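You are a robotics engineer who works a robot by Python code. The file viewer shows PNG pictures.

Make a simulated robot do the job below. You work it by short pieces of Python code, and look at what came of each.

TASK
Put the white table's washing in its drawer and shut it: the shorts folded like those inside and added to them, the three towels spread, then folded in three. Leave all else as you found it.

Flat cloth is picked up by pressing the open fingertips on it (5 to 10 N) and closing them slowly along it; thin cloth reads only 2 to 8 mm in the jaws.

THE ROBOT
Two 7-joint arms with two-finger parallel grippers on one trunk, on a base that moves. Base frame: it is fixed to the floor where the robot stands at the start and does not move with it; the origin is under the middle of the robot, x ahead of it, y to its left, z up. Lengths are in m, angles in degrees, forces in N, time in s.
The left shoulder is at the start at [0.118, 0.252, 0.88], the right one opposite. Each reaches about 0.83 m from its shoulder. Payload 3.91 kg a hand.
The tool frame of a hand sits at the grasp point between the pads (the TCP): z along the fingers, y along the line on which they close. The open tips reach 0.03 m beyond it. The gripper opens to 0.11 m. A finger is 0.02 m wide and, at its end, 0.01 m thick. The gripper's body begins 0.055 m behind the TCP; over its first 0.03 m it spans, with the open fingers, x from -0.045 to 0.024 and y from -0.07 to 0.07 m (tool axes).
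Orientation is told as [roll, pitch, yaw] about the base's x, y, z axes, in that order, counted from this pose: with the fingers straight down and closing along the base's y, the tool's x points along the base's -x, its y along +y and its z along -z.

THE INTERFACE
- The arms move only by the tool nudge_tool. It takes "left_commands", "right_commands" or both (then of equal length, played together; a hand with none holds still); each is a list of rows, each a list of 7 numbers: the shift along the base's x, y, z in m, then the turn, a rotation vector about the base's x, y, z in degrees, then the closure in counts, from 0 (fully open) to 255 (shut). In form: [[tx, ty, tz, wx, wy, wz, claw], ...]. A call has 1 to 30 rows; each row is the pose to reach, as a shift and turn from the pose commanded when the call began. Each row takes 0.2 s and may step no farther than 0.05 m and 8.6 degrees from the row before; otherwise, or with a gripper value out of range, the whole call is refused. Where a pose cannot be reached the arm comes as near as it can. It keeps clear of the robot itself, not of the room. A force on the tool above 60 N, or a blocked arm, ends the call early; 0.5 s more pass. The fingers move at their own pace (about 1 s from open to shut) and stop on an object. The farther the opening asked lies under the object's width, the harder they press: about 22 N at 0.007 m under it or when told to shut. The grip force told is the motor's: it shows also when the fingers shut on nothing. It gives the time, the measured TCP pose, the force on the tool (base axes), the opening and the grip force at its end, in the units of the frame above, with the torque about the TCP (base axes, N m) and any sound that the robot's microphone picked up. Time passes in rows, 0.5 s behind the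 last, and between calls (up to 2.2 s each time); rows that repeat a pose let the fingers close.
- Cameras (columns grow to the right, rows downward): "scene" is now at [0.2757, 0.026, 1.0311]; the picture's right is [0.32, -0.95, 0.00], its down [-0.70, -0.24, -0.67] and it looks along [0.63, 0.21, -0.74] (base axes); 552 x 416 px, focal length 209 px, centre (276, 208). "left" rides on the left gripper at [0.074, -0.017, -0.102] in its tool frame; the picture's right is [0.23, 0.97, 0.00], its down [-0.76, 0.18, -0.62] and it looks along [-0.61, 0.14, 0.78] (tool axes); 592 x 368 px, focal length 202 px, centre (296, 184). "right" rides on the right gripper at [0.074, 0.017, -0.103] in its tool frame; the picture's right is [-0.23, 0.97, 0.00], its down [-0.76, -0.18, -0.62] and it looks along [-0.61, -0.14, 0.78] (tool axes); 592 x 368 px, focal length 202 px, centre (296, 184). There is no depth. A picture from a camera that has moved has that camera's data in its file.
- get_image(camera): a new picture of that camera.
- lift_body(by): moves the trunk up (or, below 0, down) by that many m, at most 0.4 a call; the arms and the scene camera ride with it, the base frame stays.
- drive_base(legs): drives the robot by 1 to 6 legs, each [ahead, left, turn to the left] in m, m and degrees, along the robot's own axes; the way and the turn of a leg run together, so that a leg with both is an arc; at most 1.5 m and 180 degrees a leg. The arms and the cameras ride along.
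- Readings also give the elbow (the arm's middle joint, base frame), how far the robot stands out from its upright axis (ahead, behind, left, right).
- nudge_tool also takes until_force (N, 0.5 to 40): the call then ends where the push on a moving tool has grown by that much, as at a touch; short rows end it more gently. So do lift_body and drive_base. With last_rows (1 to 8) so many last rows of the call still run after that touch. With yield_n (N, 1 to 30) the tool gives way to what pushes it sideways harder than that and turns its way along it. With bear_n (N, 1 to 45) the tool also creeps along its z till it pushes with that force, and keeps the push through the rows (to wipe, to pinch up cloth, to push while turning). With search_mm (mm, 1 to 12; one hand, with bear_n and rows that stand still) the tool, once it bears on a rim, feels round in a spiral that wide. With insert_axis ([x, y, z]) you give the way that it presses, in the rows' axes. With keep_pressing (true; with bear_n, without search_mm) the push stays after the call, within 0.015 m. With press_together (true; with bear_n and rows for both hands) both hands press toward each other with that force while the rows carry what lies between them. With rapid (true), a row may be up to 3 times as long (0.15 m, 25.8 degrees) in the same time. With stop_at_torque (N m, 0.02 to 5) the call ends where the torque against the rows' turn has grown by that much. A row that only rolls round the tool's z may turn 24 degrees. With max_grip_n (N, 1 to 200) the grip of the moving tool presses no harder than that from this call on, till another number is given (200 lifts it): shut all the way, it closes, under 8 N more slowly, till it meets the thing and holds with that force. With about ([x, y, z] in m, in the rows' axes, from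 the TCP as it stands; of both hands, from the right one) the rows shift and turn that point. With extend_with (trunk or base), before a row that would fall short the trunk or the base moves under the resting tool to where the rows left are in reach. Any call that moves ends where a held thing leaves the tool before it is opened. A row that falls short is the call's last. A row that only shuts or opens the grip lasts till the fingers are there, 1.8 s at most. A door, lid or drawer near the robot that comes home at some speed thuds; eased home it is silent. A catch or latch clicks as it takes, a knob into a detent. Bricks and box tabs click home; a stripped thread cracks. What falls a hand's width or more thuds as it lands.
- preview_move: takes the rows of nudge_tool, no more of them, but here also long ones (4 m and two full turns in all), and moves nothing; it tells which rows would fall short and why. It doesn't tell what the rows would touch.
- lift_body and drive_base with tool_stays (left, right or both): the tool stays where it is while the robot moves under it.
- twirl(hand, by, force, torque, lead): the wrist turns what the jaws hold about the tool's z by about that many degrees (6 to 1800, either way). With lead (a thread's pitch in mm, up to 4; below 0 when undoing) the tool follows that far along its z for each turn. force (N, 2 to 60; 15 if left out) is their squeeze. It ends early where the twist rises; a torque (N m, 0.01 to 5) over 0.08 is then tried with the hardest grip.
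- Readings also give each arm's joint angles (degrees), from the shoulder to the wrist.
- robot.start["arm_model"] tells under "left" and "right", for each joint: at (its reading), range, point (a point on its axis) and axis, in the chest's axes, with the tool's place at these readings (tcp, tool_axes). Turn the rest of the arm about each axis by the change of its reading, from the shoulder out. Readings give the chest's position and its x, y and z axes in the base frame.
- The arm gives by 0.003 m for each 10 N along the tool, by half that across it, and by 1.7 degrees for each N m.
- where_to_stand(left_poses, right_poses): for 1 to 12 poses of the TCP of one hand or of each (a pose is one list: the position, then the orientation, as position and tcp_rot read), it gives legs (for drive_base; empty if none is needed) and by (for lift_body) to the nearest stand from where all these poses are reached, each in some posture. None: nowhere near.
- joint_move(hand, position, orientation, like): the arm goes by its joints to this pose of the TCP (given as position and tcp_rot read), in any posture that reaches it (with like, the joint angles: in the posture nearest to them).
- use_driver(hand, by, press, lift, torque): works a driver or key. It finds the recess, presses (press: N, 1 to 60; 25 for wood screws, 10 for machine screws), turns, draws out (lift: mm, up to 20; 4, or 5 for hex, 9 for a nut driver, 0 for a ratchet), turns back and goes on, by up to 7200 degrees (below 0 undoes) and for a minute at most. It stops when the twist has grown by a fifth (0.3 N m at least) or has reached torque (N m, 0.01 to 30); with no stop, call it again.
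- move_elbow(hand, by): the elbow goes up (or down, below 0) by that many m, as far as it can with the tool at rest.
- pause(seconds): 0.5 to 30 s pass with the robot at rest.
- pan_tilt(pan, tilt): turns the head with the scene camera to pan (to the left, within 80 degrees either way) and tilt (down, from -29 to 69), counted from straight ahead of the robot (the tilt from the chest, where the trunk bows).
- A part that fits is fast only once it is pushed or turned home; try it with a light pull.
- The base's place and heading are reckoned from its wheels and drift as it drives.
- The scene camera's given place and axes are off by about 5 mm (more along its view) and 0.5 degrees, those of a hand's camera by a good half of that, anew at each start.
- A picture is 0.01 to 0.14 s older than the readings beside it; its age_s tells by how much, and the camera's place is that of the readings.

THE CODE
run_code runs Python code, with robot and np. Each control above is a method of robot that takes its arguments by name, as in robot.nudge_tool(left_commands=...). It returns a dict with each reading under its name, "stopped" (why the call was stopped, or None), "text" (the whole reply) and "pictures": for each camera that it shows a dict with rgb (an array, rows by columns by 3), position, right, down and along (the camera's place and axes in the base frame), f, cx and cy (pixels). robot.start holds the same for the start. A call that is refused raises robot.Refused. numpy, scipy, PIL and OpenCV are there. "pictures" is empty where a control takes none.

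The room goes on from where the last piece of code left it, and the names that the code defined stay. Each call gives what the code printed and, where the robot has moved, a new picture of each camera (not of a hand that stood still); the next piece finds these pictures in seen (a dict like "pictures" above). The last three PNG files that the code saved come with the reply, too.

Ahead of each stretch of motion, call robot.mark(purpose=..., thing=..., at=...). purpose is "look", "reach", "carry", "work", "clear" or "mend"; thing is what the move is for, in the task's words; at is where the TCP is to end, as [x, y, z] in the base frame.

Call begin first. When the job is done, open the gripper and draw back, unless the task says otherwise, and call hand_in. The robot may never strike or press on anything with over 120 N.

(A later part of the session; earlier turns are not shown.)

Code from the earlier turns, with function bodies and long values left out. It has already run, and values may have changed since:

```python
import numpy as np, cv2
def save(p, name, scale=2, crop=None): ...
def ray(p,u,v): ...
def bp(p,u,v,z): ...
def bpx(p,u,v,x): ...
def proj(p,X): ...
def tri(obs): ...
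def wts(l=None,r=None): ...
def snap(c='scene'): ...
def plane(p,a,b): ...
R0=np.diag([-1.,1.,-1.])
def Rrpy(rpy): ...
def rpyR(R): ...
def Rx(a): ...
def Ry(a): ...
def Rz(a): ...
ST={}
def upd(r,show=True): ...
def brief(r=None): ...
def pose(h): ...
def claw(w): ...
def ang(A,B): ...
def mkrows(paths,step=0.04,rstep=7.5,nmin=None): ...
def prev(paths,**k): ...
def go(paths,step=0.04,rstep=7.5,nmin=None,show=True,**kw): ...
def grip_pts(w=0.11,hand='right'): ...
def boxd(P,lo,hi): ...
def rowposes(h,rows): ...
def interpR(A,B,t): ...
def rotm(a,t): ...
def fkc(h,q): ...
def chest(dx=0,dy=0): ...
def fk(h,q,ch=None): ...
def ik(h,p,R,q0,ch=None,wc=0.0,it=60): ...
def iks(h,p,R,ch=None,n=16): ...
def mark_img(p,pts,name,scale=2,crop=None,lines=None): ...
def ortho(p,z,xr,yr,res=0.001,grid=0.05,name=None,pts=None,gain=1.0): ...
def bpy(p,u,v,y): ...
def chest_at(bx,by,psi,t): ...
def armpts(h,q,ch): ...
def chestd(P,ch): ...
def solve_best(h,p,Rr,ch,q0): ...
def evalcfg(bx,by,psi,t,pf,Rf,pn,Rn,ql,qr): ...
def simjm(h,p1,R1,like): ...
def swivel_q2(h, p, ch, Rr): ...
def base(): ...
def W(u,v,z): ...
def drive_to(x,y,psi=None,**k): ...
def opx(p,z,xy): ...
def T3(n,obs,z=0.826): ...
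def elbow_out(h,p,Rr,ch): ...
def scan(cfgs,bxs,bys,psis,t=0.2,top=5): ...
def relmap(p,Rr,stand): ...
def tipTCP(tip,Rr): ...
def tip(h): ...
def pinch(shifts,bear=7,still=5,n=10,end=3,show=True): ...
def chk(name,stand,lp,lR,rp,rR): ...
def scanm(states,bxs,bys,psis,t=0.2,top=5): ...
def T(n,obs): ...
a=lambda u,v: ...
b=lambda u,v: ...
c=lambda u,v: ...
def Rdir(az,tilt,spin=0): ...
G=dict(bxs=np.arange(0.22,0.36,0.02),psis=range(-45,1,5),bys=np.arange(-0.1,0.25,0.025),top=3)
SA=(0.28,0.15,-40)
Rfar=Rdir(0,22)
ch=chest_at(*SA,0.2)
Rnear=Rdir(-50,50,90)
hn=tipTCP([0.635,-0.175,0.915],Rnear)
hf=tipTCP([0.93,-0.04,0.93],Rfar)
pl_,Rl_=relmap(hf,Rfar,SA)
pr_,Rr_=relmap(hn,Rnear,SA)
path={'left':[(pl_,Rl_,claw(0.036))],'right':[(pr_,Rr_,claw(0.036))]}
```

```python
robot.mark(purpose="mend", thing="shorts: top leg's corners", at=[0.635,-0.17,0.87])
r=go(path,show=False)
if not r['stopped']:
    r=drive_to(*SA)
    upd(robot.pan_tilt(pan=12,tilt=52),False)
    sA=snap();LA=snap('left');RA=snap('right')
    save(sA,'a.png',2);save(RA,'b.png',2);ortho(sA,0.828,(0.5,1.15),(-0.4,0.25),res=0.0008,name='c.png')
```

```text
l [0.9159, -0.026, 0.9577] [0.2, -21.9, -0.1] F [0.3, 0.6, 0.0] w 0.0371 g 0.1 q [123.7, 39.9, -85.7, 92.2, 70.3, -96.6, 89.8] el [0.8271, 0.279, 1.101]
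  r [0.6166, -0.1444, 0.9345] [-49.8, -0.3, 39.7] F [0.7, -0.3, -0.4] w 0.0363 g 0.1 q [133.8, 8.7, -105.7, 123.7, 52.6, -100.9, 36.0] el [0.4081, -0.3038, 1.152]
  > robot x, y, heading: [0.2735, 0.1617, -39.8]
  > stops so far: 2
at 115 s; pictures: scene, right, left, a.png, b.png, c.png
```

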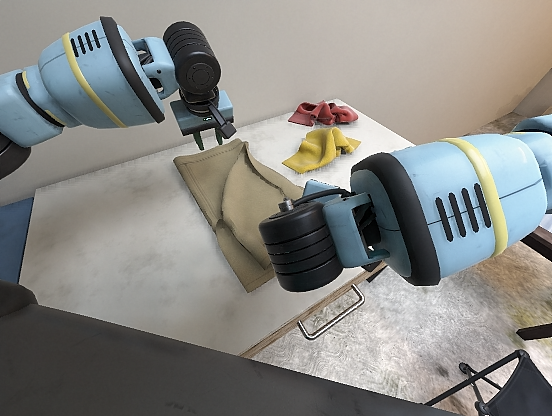

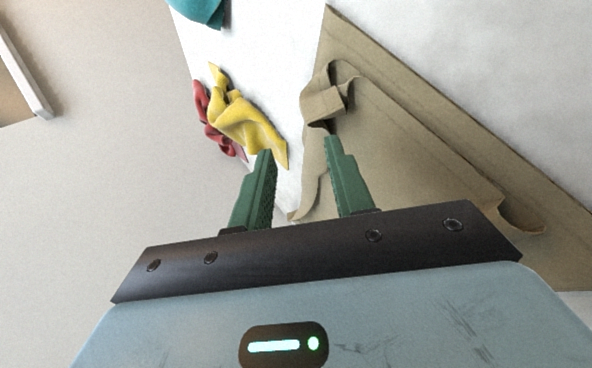

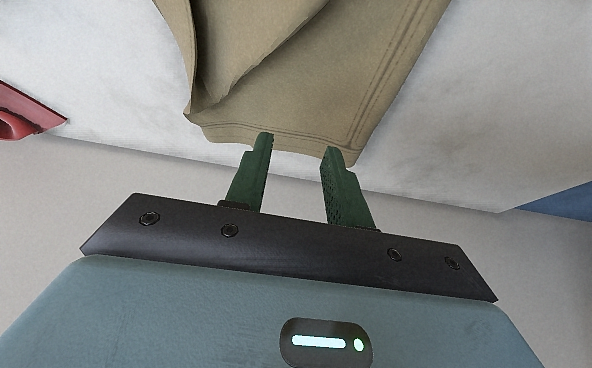

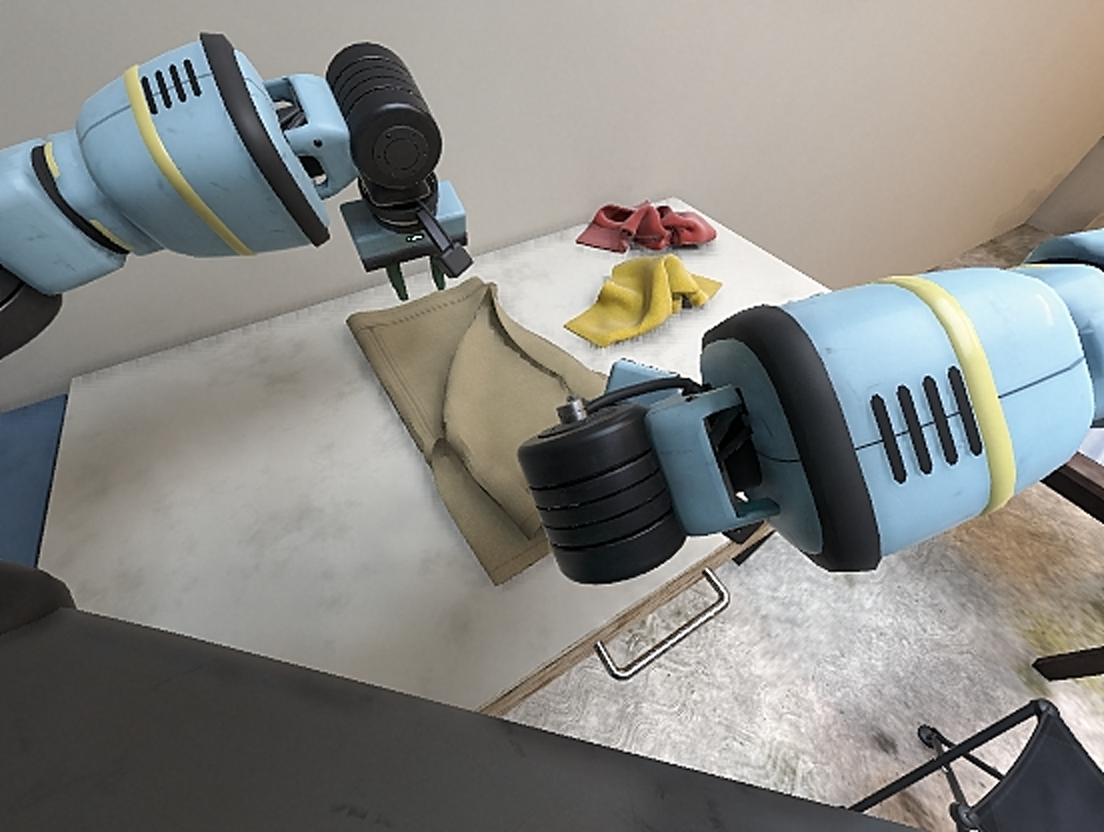

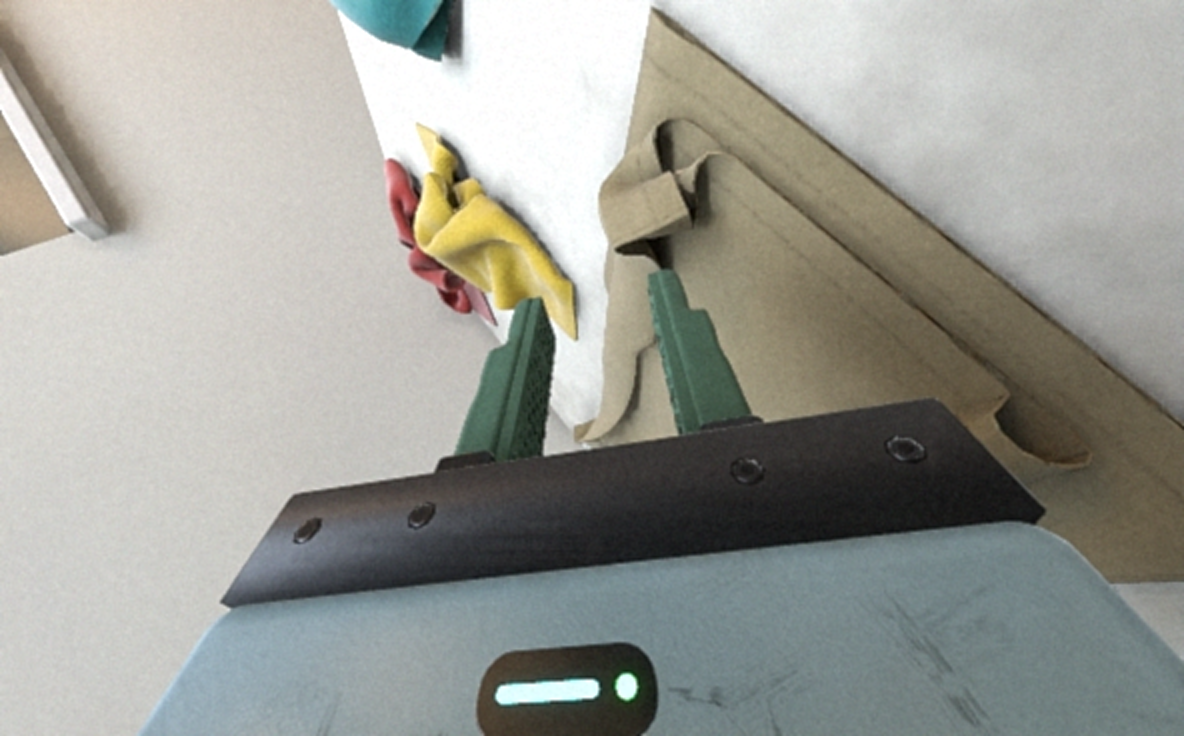

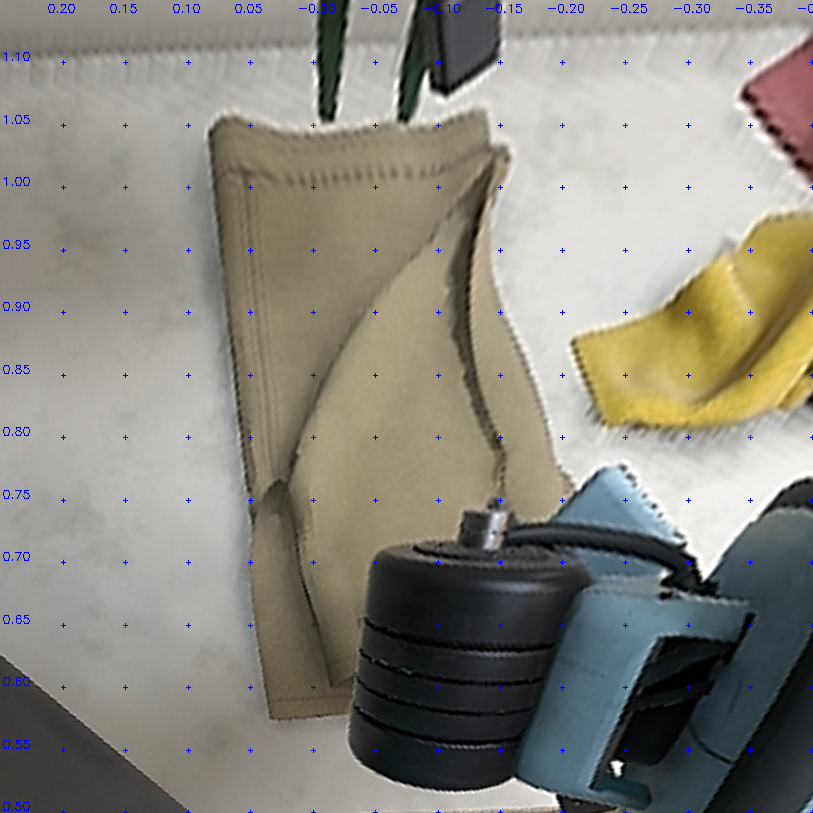

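```python
print('lower corner in RA',np.round(bp(RA,651/2,8/2,0.825),4),'pred',proj(RA,[0.6037,-0.2496,0.8266])*2)
print('tab pred',proj(RA,[0.6379,-0.1746,0.85])*2)
T('tab',[a(245,1075),b(640,505),c(187,680),(RA,692/2,222/2)])
T('tab hem end',[a(365,1000),(RA,674/2,172/2),b(625,390)])
T('crest',[a(288,915),(RA,615/2,251/2),b(530,517)])
ortho(LA,0.828,(0.9,1.15),(-0.25,0.15),res=0.0004,name='a.png');save(LA,'b.png',6,(160,70,300,170));save(RA,'c.png',7,(280,40,390,160))
T('waist corner',[a(228,92),(LA,209,141),(sA,237.5,138.5)])
T('waist pleat',[(LA,184,113),(sA,248,143)])
```

```text
lower corner in RA [ 0.5948 -0.2437  0.825 ] pred [631.92352909  23.99288209]
tab pred [678.53750093 225.89810475]
tab [ 0.6371 -0.1736  0.8477] [[0.3, 2.5], [-1.0, 0.7], [0.6, -0.8], [-3.9, 1.1]]
tab hem end [ 0.6455 -0.2002  0.8369] [[-0.7, 8.2], [-9.4, 8.2], [-5.2, -0.5]]
crest [ 0.6705 -0.1897  0.8661] [[1.7, 2.7], [-1.4, 4.5], [-1.3, 0.3]]
waist corner [ 1.057  -0.1353  0.832 ] [[-0.1, -0.3], [1.6, -1.0], [0.4, -0.5]]
waist pleat [ 0.9903 -0.1471  0.8518] [[1.7, -1.1], [0.3, -0.6]]
at 115 s; pictures: a.png, b.png, c.png
```

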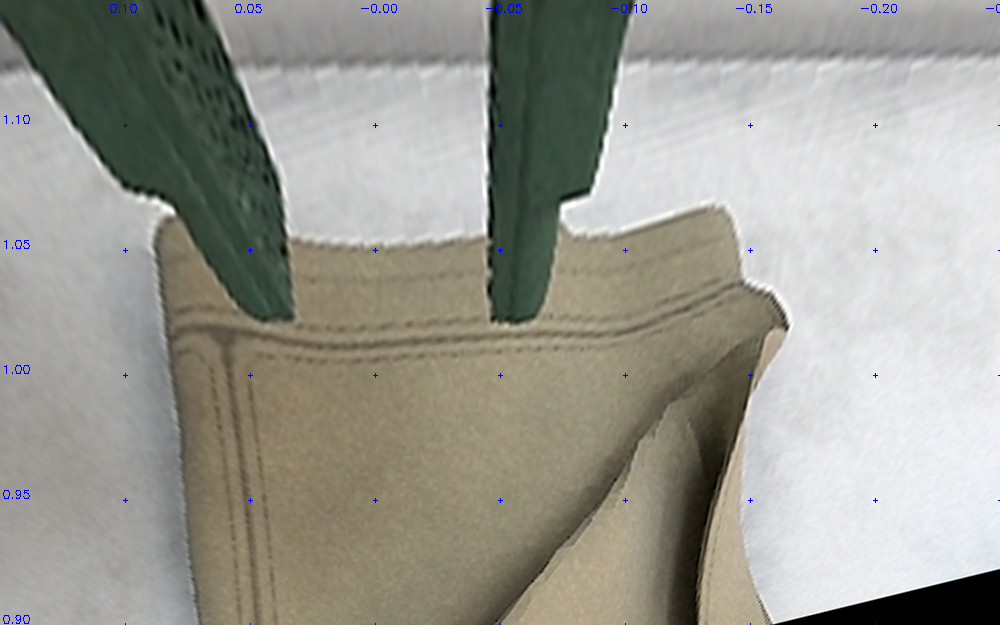

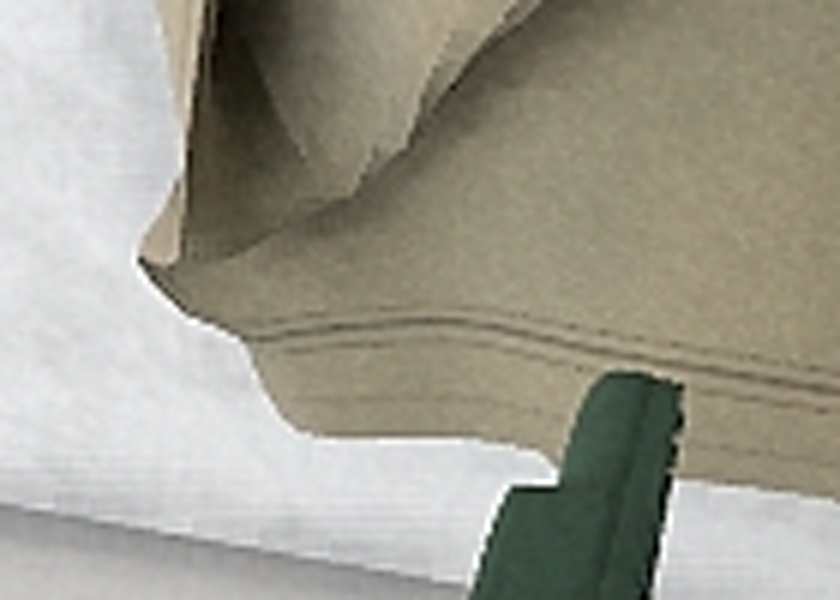

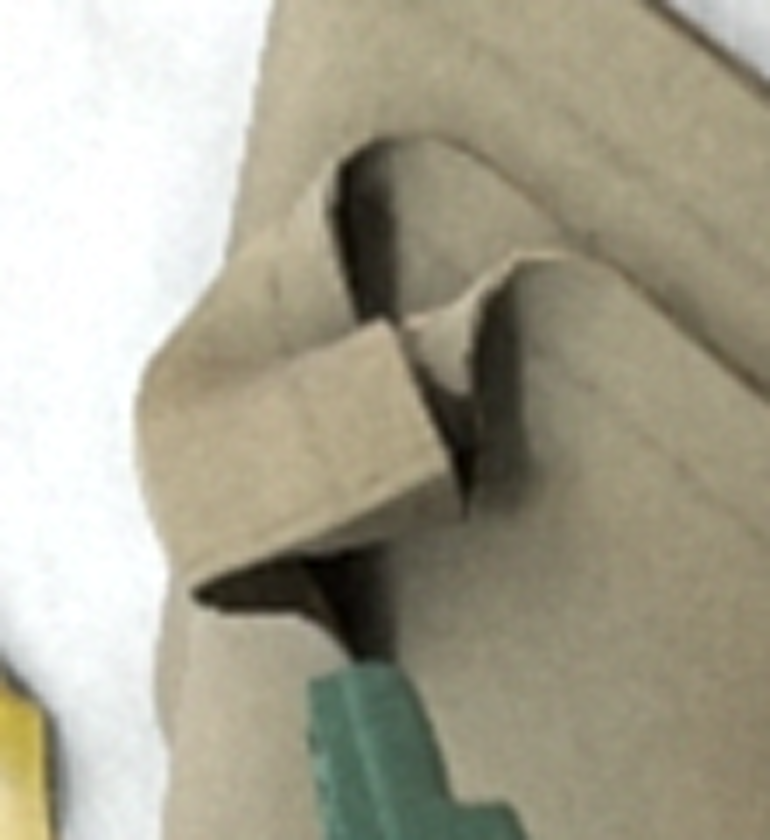

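```python
tab=bp(RA,690/2,220/2,0.848);print(tab)
azv=np.array([0.643,-0.766,0])
ct=np.array([tab[0],tab[1],0.851])+0.02*azv
Rfar=Rdir(0,27)@Rz(-4)
tf=np.array([1.044,-0.124,0.829])
path={'left':[(tipTCP([1.035,-0.122,0.875],Rfar),Rfar,claw(0.038),0.03),(tipTCP(tf+[0,0,0.012],Rfar),Rfar,None,0.012),(tipTCP(tf,Rfar),Rfar,None,0.01)],
      'right':[(tipTCP(ct-0.05*azv+[0,0,0.012],Rnear),Rnear,None,0.03),(tipTCP(ct-0.03*azv,Rnear),Rnear,None,0.012),(tipTCP(ct,Rnear),Rnear,None,0.01)]}
o=prev(path)
if 'every row' in o['text']:
    r=go(path)
    print(tip('left'),tip('right'))
    save(snap('left'),'a.png',4,(190,60,410,220));save(snap('right'),'b.png',4,(190,60,410,220))
```

```text
[ 0.6326665  -0.17221322  0.848     ]
rows 13
every row is in reach
  l [1.0305, -0.124, 0.8555] [-1.9, -27.0, 4.3] F [0.1, 0.6, 0.7] w 0.0371 g 0.9 q [114.7, 13.3, -88.3, 36.1, 61.3, -73.8, 71.1] el [0.777, 0.134, 1.052]
  r [0.631, -0.1703, 0.8705] [-49.8, -0.3, 40.2] F [0.3, -0.4, -0.1] w 0.0363 g 0.0 q [130.8, 8.1, -116.1, 118.8, 44.9, -92.5, 38.6] el [0.4109, -0.306, 1.131]
  > left joints allow a turn about the tool's z of: [240.0, -100.0]
  > right joints allow a turn about the tool's z of: [220.0, -130.0]
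  > robot x, y, heading: [0.2733, 0.1613, -39.8]
  > stops so far: 2
[ 1.04414849 -0.12397123  0.8287845 ] [ 0.64586738 -0.18773609  0.85113653]
at 118 s; pictures: scene, right, left, a.png, b.png
```

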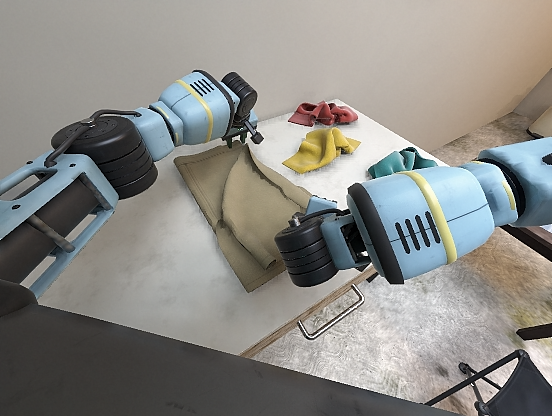

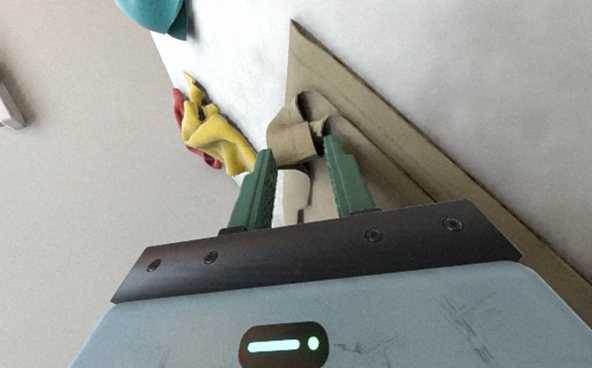

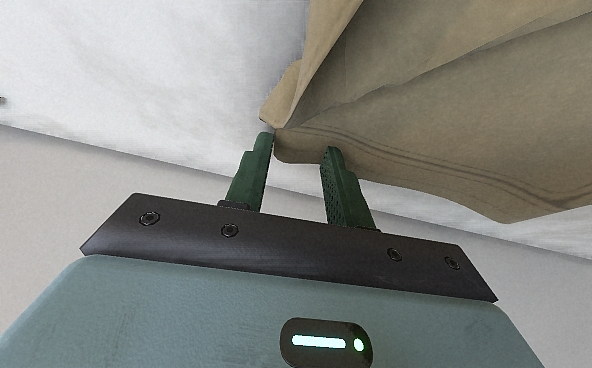

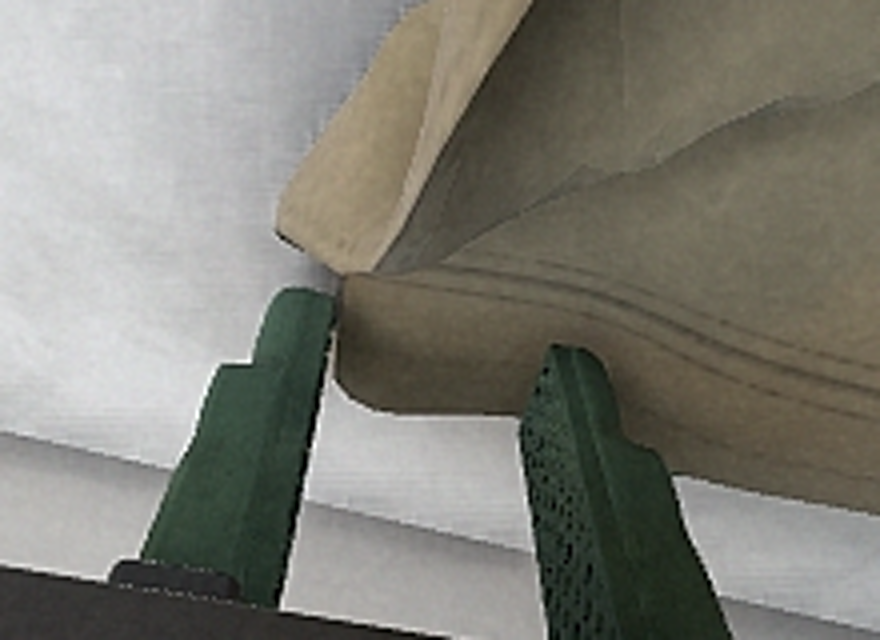

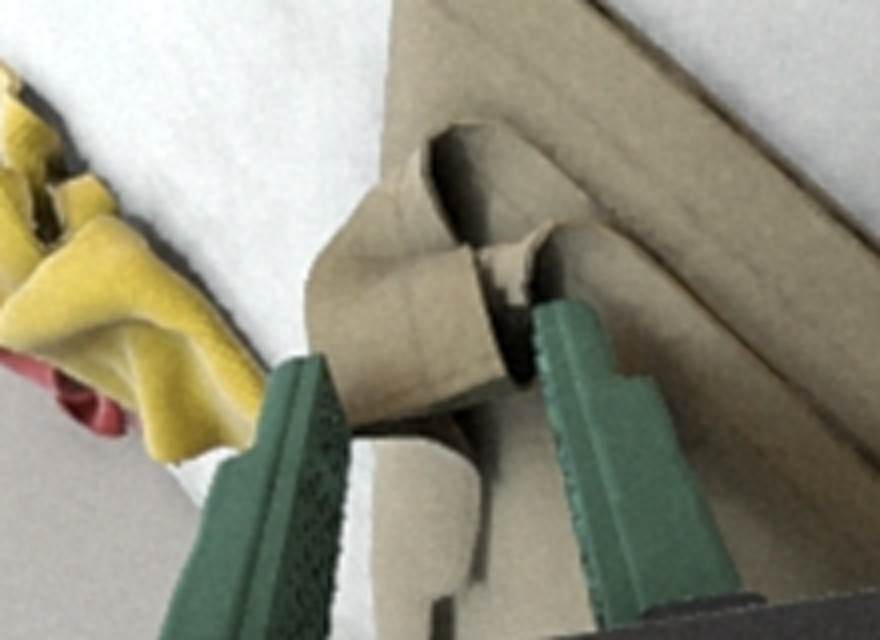

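```python
RB=snap('right')
def intool(h,X):
    p,Rr=pose(h);return np.round(Rr.T@(np.array(X)-p),4)
for n,A,B in(('corner',(280+447/7,40+462/7),(190+507/4,60+378/4)),('corner low',(280+466/7,40+517/7),(190+525/4,60+385/4)),('hem end',(280+387/7,40+320/7),(190+470/4,60+245/4)),('crest',(280+195/7,40+597/7),(190+350/4,60+428/4))):
    X=T(n,[(RA,*A),(RB,*B)]);print('   tool',intool('right',X))
```

```text
corner [ 0.6296 -0.1745  0.849 ] [[0.3, 0.1], [-0.3, -0.2]]
   tool [0.0039 0.0149 0.0156]
corner low [ 0.6472 -0.1741  0.8349] [[-0.8, -0.4], [1.0, 0.6]]
   tool [-0.0097  0.0186  0.0332]
hem end [ 0.6381 -0.2008  0.83  ] [[-0.4, -0.4], [0.6, 0.5]]
   tool [0.0145 0.0129 0.0474]
crest [ 0.6734 -0.1943  0.8584] [[0.0, 0.0], [-0.0, -0.0]]
   tool [-0.0168 -0.0201  0.0428]
at 118 s; pictures: none, as the robot has not moved
```

```python
pR,RR=pose('right')
r=go({'right':[(pR+0.007*azv,RR,None),(pR+0.007*azv,RR,claw(0.02)),(pR+0.007*azv,RR,255)]})
r=pinch({'left':[0,0.014,0]},bear=5,still=3,n=7,end=3)
save(snap('left'),'a.png',4,(190,60,410,220));save(snap('right'),'b.png',4,(190,60,410,220))
print(tip('left'),tip('right'))
```

```text
l [1.0306, -0.1239, 0.8557] [-1.8, -27.0, 4.3] F [0.1, 0.5, 0.7] w 0.0371 g 0.2 q [114.7, 13.4, -88.3, 36.1, 61.3, -73.9, 71.1] el [0.777, 0.134, 1.052]
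  r [0.6352, -0.1757, 0.8702] [-50.0, 0.2, 40.2] F [0.2, -0.3, -0.3] w 0.002 g 9.5 q [130.8, 8.3, -116.4, 117.8, 44.7, -91.9, 37.4] el [0.4099, -0.3069, 1.1309]
  > right joints allow a turn about the tool's z of: [220.0, -130.0]
  > robot x, y, heading: [0.2733, 0.1613, -39.8]
  > stops so far: 2
  l [1.0327, -0.1116, 0.8532] [-2.2, -26.9, 4.5] F [-0.2, -1.3, 5.0] w 0.0066 g 6.1 q [114.2, 16.9, -88.0, 41.2, 60.8, -74.3, 72.7] el [0.7871, 0.1521, 1.05]
  r [0.6349, -0.1757, 0.8703] [-50.0, 0.2, 40.2] F [0.2, -0.4, -0.6] w 0.002 g 9.4 q [130.8, 8.3, -116.4, 117.8, 44.7, -91.9, 37.4] el [0.4099, -0.3069, 1.1309]
  > left joints allow a turn about the tool's z of: [240.0, -100.0]
  > robot x, y, heading: [0.2733, 0.1613, -39.8]
  > stops so far: 2
[ 1.04631158 -0.11168394  0.82646579] [ 0.64968207 -0.1932965   0.85101649]
at 126 s; pictures: scene, right, left, a.png, b.png
```

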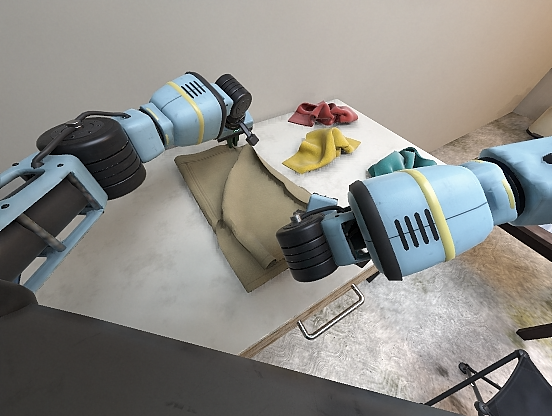

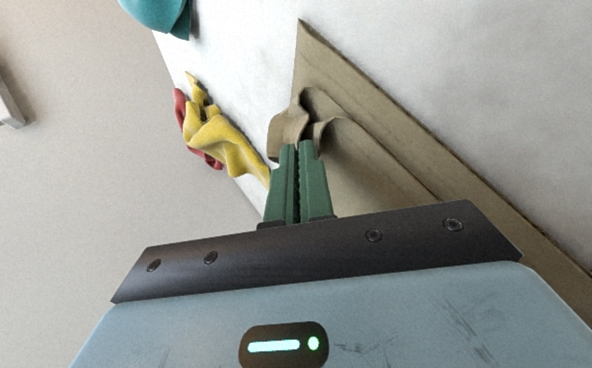

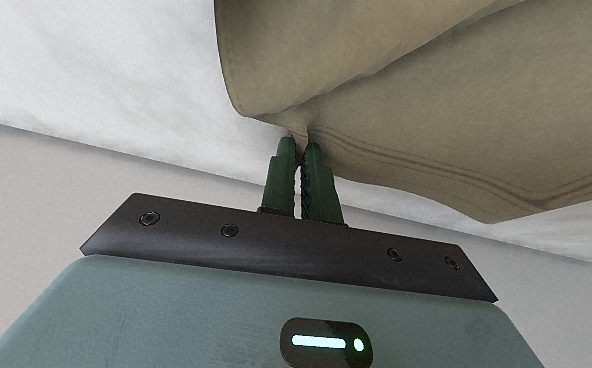

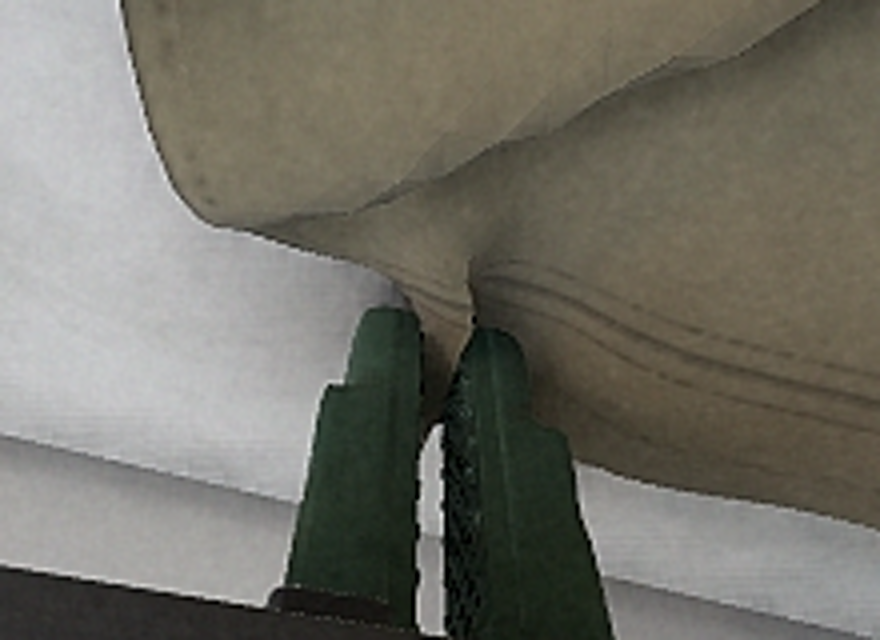

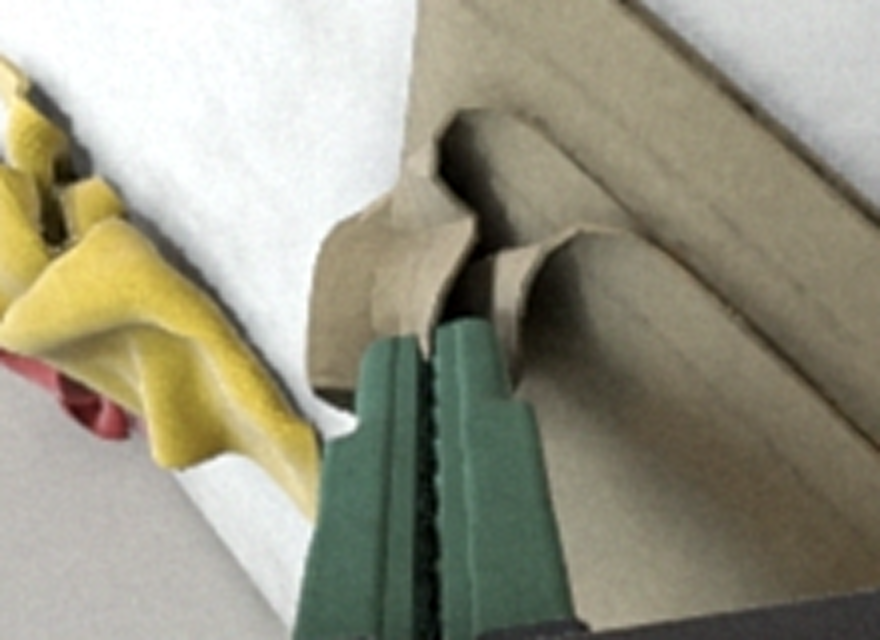

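```python
Rnear=pose('right')[1];Rfar=pose('left')[1]
def wp(t,Rr,c=255,s=None): return (tipTCP(t,Rr),Rr,c,s)
path={'left':[wp([1.042,-0.075,0.875],Rfar,255,0.02),wp([1.035,0.005,0.945],Rx(15)@Rfar,255,0.02)],
      'right':[wp([0.635,-0.19,0.935],Rx(45)@Rnear,255,0.02),wp([0.605,-0.13,1.035],Rx(82)@Rnear,255,0.02)]}
o=prev(path)
if 'every row' in o['text']:
    r=go(path)
    print(np.linalg.norm(tip('left')-tip('right')))
    save(snap(),'a.png',2)
```

```text
rows 12
every row is in reach
  l [1.022, 0.0003, 0.9674] [14.7, -27.0, -3.1] F [-0.5, 0.3, -0.4] w 0.0059 g 3.8 q [125.6, 33.5, -91.0, 67.2, 62.9, -98.2, 71.1] el [0.821, 0.2422, 1.112]
  r [0.5908, -0.1459, 1.0549] [29.8, -39.5, 6.3] F [0.7, 0.1, -0.5] w 0.002 g 9.5 q [126.5, 43.6, -79.4, 118.1, 112.0, -54.1, 16.1] el [0.236, -0.404, 1.1191]
  > left joints allow a turn about the tool's z of: [240.0, -120.0]
  > right joints allow a turn about the tool's z of: [190.0, -190.0]
  > robot x, y, heading: [0.2733, 0.1613, -39.8]
  > stops so far: 2
0.46061864837943284
at 130 s; pictures: scene, right, left, a.png
```

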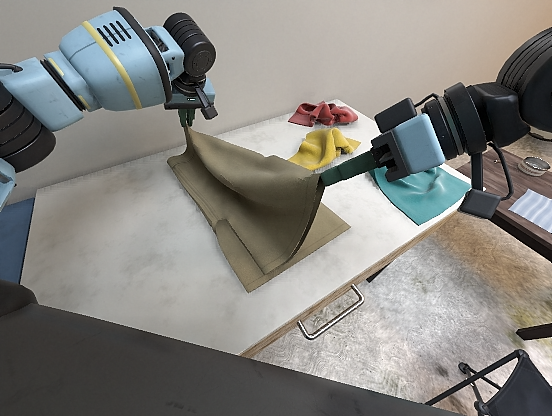

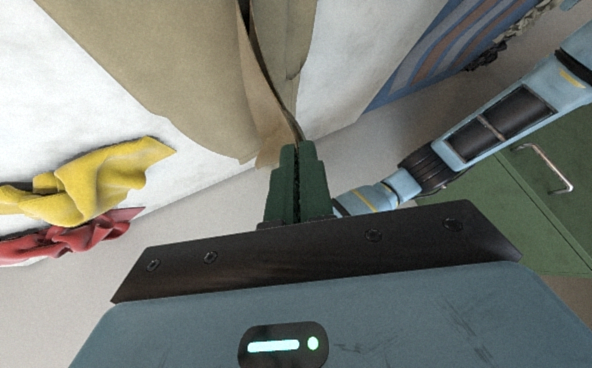

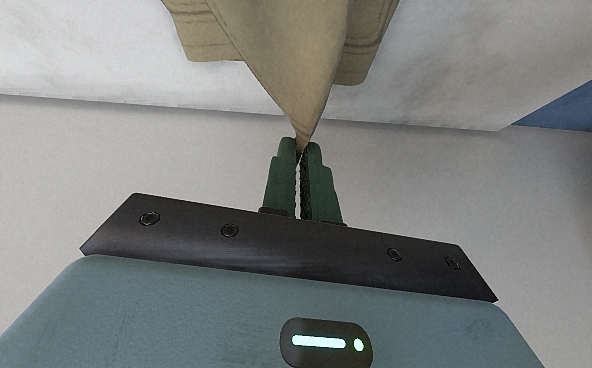

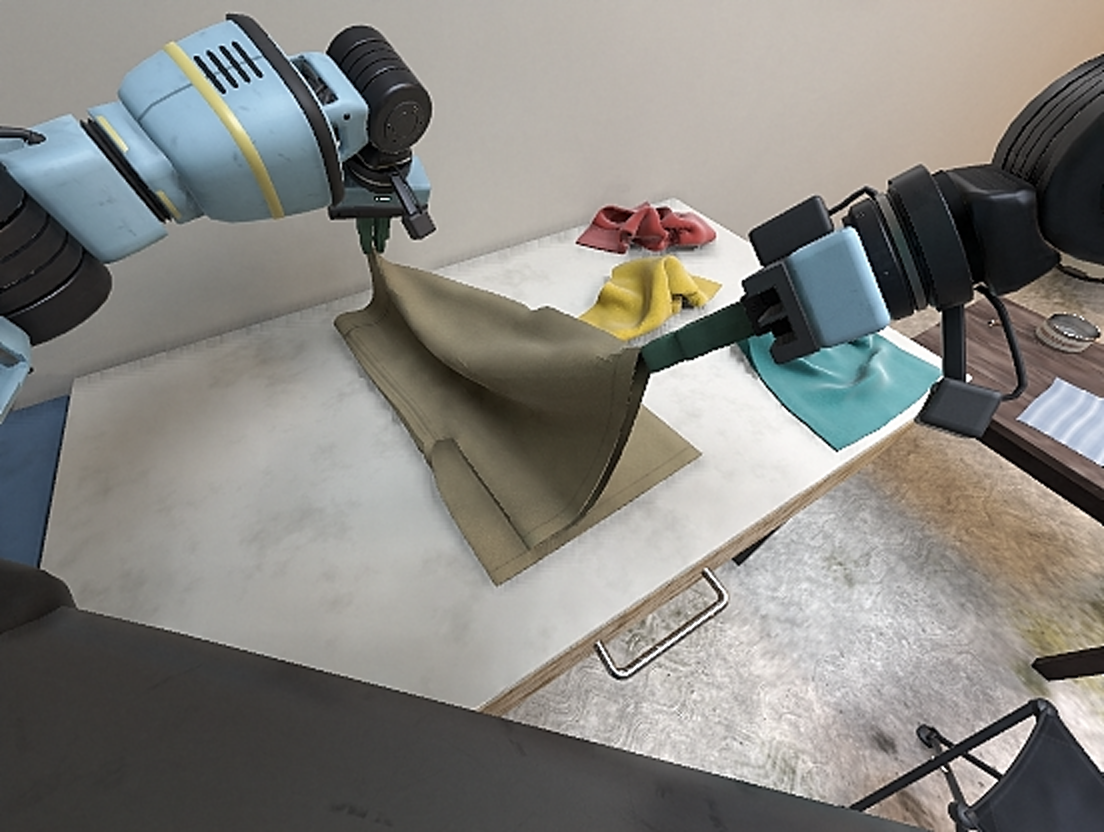

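```python
Rn5=Ry(18)@Rx(75)@Rnear
print(Rn5[:,2])
path={'left':[wp([1.033,0.055,0.975],Rx(8)@Rfar,255,0.02),wp([1.03,0.095,0.985],Rfar,255,0.02)],
      'right':[wp([0.598,-0.055,1.092],interpR(pose('right')[1],Rn5,0.6),255,0.02),wp([0.592,0.035,1.108],Rn5,255,0.02)]}
print(np.linalg.norm(np.array([1.03,0.095,0.985])-[0.592,0.035,1.108]))
o=prev(path)
if 'every row' in o['text']:
    r=go(path)
    save(snap(),'a.png',2)
```

```text
[ 0.24213198  0.46907107 -0.84931998]
0.4588823378601535
rows 10
every row is in reach
  l [1.0164, 0.0946, 1.0111] [-1.9, -26.9, 4.4] F [-0.6, 0.3, -0.3] w 0.0059 g 3.7 q [127.3, 56.3, -82.8, 90.2, 67.6, -94.4, 74.4] el [0.8209, 0.375, 1.112]
  r [0.5847, 0.0209, 1.1331] [24.7, -20.7, 10.8] F [0.7, 0.2, -0.5] w 0.002 g 8.6 q [141.3, 13.7, -72.4, 108.3, 117.9, -72.0, 45.6] el [0.373, -0.314, 1.2079]
  > left joints allow a turn about the tool's z of: [250.0, -100.0]
  > right joints allow a turn about the tool's z of: [20.0, -220.0]
  > robot x, y, heading: [0.2733, 0.1613, -39.8]
  > stops so far: 2
at 134 s; pictures: scene, right, left, a.png
```

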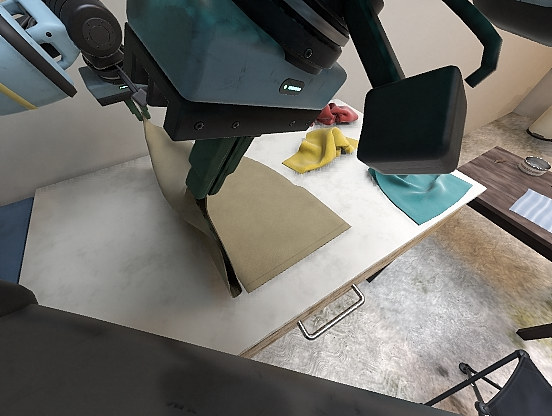

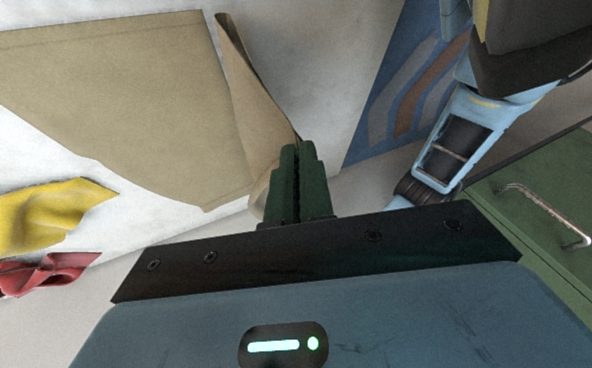

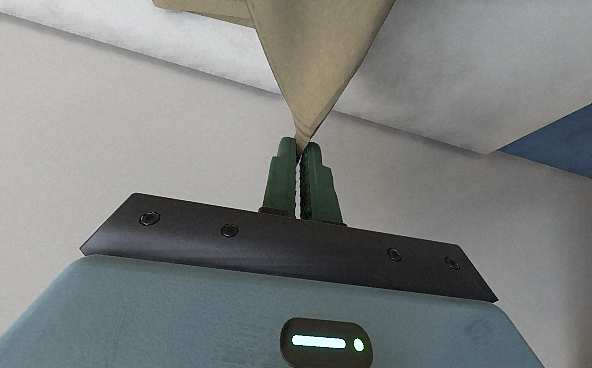

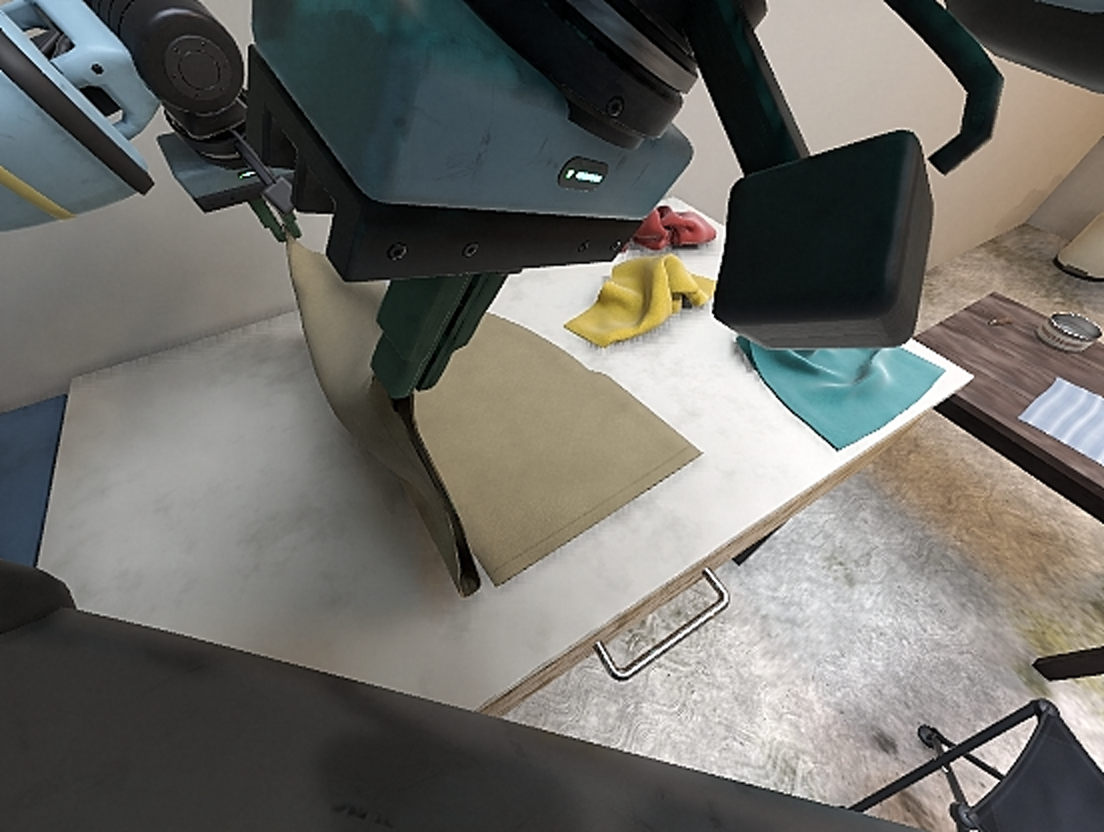

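```python
Rn6=Rx(93)@Rnear;Rf6=Rx(25)@Rfar
NP=[(0.595,-0.01,1.09),(0.599,-0.08,1.055),(0.603,-0.15,0.995),(0.608,-0.205,0.915),(0.611,-0.228,0.845)]
FP=[(1.031,0.07,0.978),(1.033,0.03,0.958),(1.036,-0.008,0.922),(1.039,-0.038,0.878),(1.04,-0.052,0.843)]
path={'left':[wp(FP[i],interpR(Rfar,Rf6,(i+1)/5),255,0.022) for i in range(5)],'right':[wp(NP[i],interpR(Rn5,Rn6,(i+1)/5),255,0.022) for i in range(5)]}
o=prev(path)
if 'every row' in o['text']:
    r=go(path)
    sA=snap();save(sA,'a.png',2);ortho(sA,0.828,(0.5,1.15),(-0.4,0.25),res=0.0008,name='b.png')
```

```text
rows 21
every row is in reach
  l [1.0262, -0.0633, 0.8683] [25.3, -26.1, -8.0] F [-0.2, 0.6, 0.1] w 0.0055 g 3.4 q [116.4, 11.0, -94.9, 33.0, 57.5, -90.9, 61.8] el [0.7699, 0.122, 1.0569]
  r [0.5958, -0.249, 0.862] [43.8, -40.1, -2.2] F [0.1, 0.0, 0.7] w 0.002 g 9.4 q [92.3, 47.7, -71.4, 99.1, 118.2, -54.1, -22.2] el [0.1941, -0.3941, 0.9772]
  > left joints allow a turn about the tool's z of: [230.0, -110.0]
  > right joints allow a turn about the tool's z of: [220.0, -150.0]
  > robot x, y, heading: [0.2733, 0.1613, -39.8]
  > stops so far: 2
at 140 s; pictures: scene, right, left, a.png, b.png
```

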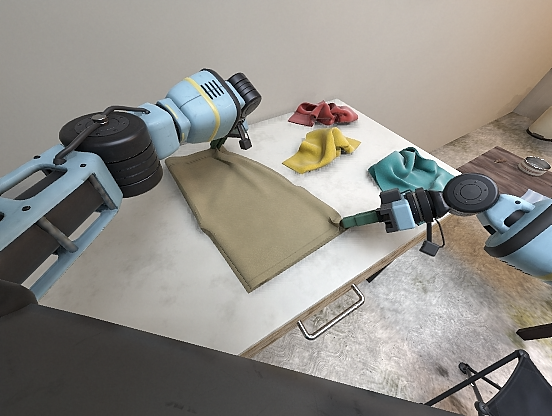

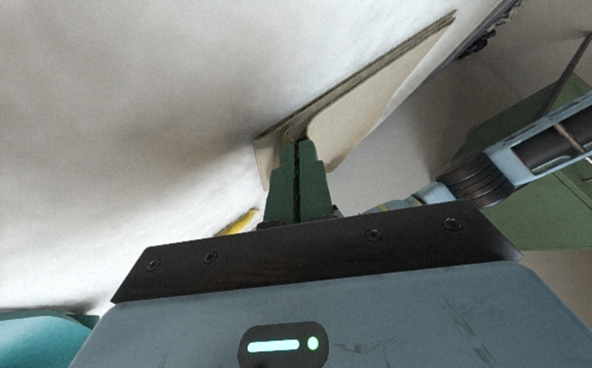

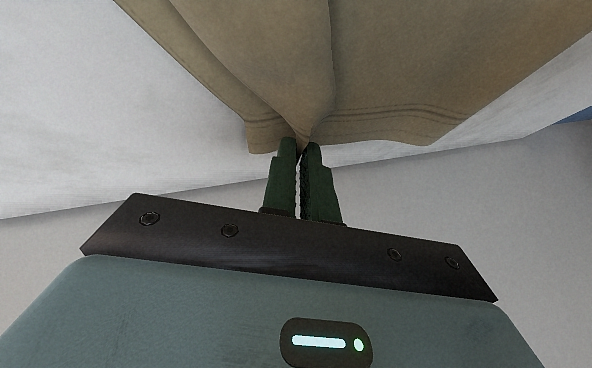

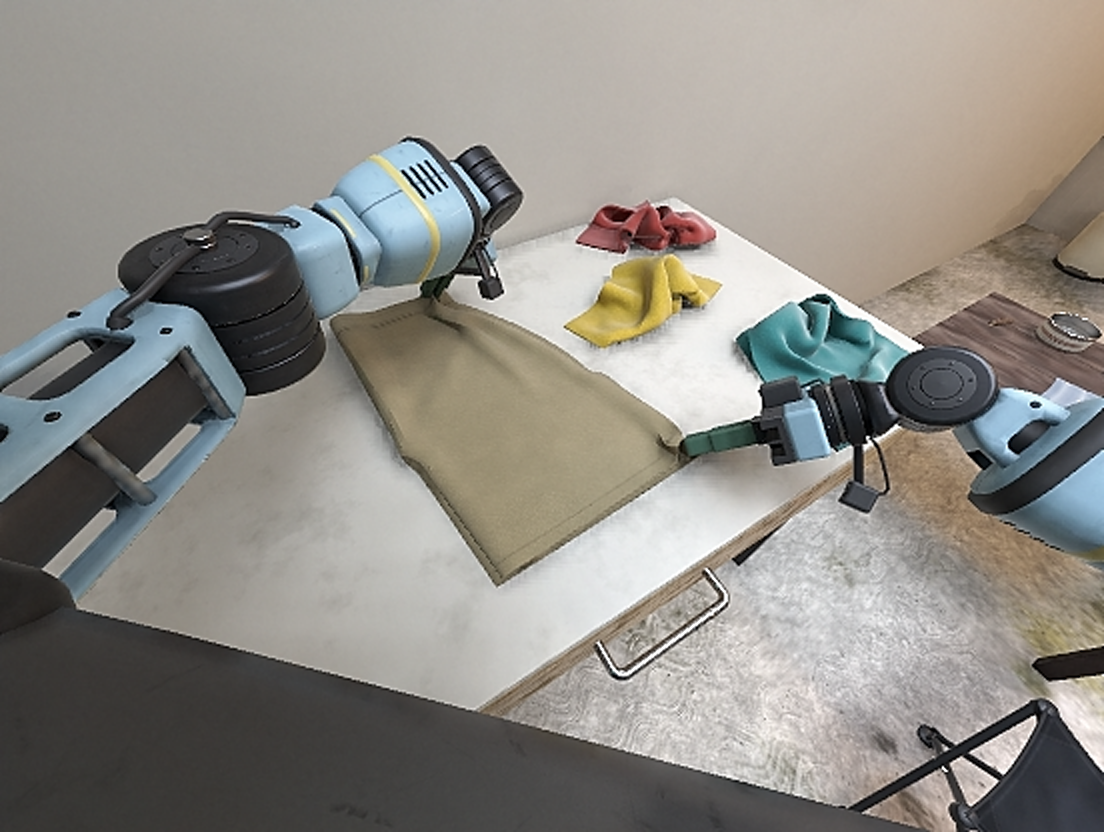

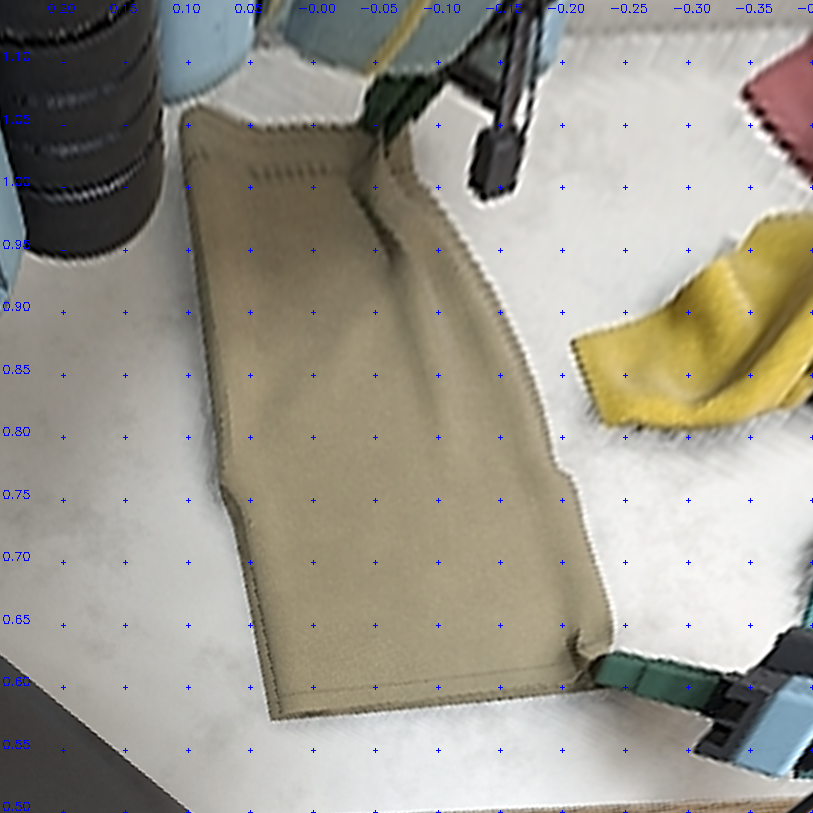

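```python
pL,RL=pose('left');pR,RR=pose('right')
SB=(0.20,-0.115,6)
RLm=Rz(6)@Rz(-90)@R0;RRm=Rz(6)@Rz(90)@R0
pl_,Rl_=relmap([0.78,0.09,0.99],RLm,SB);pr_,Rr_=relmap([0.80,-0.21,0.99],RRm,SB)
path={'left':[(pL+[0,-0.008,-0.004],RL,claw(0.028)),(pL+[-0.002,-0.026,0.008],RL,None,0.01),(pL+[-0.02,-0.035,0.07],interpR(RL,Rl_,0.1),None,0.025),(pl_,Rl_,claw(0.055))],
      'right':[(pR+[0,0,0.004],RR,claw(0.016)),(pR-0.028*RR[:,2]+[0,0,-0.005],RR,None,0.012),(pR-0.06*RR[:,2]+[0,0,0.03],interpR(RR,Rr_,0.1),None,0.025),(pr_,Rr_,claw(0.055))]}
o=prev(path)
if 'every row' in o['text']:
    robot.mark(purpose="clear", thing="shorts", at=[float(x) for x in pl_])
    r=go(path,show=False)
    robot.mark(purpose="reach", thing="shorts", at=[0.804,0.05,0.855])
    r=drive_to(*SB)
    upd(robot.pan_tilt(pan=0,tilt=52),False)
    sB=snap();LB=snap('left');RB=snap('right')
    ortho(sB,0.828,(0.45,1.15),(-0.4,0.25),res=0.0008,name='a.png');ortho(LB,0.828,(0.55,1.1),(-0.3,0.2),res=0.0008,name='b.png');ortho(RB,0.828,(0.55,1.1),(-0.3,0.2),res=0.0008,name='c.png')
```

```text
rows 23
left hand would fall short: row 4 (row 4: the arm is stretched; short by 0.007 m and 0.0 degrees; another posture of the arm reaches the last pose; with extend_with the robot looks for a place from which the rows are in reach)
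at 140 s; pictures: scene
```

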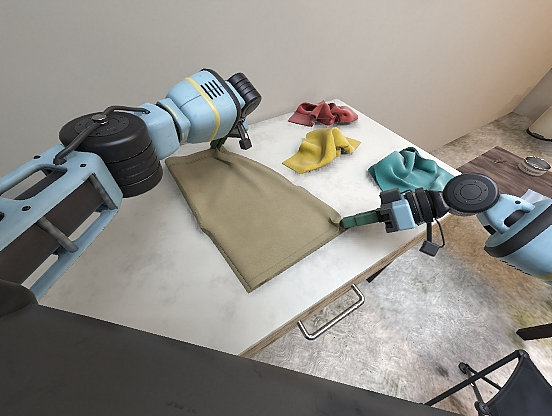

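```python
path={'left':[(pL+[0,-0.006,-0.003],Rx(-3)@RL,claw(0.028)),(pL+[-0.004,-0.02,0.01],Rx(-10)@RL,None,0.01),(pL+[-0.025,-0.025,0.07],interpR(Rx(-18)@RL,Rl_,0.1),None,0.025),(pl_,Rl_,claw(0.055))],
      'right':[(pR+[0,0,0.004],RR,claw(0.016)),(pR-0.028*RR[:,2]+[0,0,-0.005],RR,None,0.012),(pR-0.06*RR[:,2]+[0,0,0.03],interpR(RR,Rr_,0.1),None,0.025),(pr_,Rr_,claw(0.055))]}
o=prev(path)
if 'every row' in o['text']:
    robot.mark(purpose="clear", thing="shorts", at=[float(x) for x in pl_])
    r=go(path,show=False)
    robot.mark(purpose="reach", thing="shorts", at=[0.804,0.05,0.855])
    r=drive_to(*SB)
    upd(robot.pan_tilt(pan=0,tilt=52),False)
    sB=snap();LB=snap('left');RB=snap('right')
    ortho(sB,0.828,(0.45,1.15),(-0.4,0.25),res=0.0008,name='a.png');ortho(LB,0.828,(0.55,1.1),(-0.3,0.2),res=0.0008,name='b.png');ortho(RB,0.828,(0.55,1.1),(-0.3,0.2),res=0.0008,name='c.png')
```

```text
rows 24
every row is in reach
  l [0.7801, 0.1004, 0.9897] [0.2, -0.2, -83.2] F [-0.2, 0.3, 0.2] w 0.0558 g 0.1 q [126.4, 24.3, -82.1, 75.7, 92.4, -100.9, -38.1] el [0.546, 0.2928, 1.119]
  r [0.805, -0.1992, 0.9905] [-0.1, 0.1, 96.8] F [0.1, -0.1, -0.2] w 0.0558 g 0.0 q [126.7, 27.7, -82.5, 80.1, 93.3, -101.0, -36.9] el [0.6282, -0.4449, 1.12]
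  > robot x, y, heading: [0.2039, -0.113, 6.8]
  > stops so far: 2
at 150 s; pictures: scene, right, left, a.png, b.png, c.png
```

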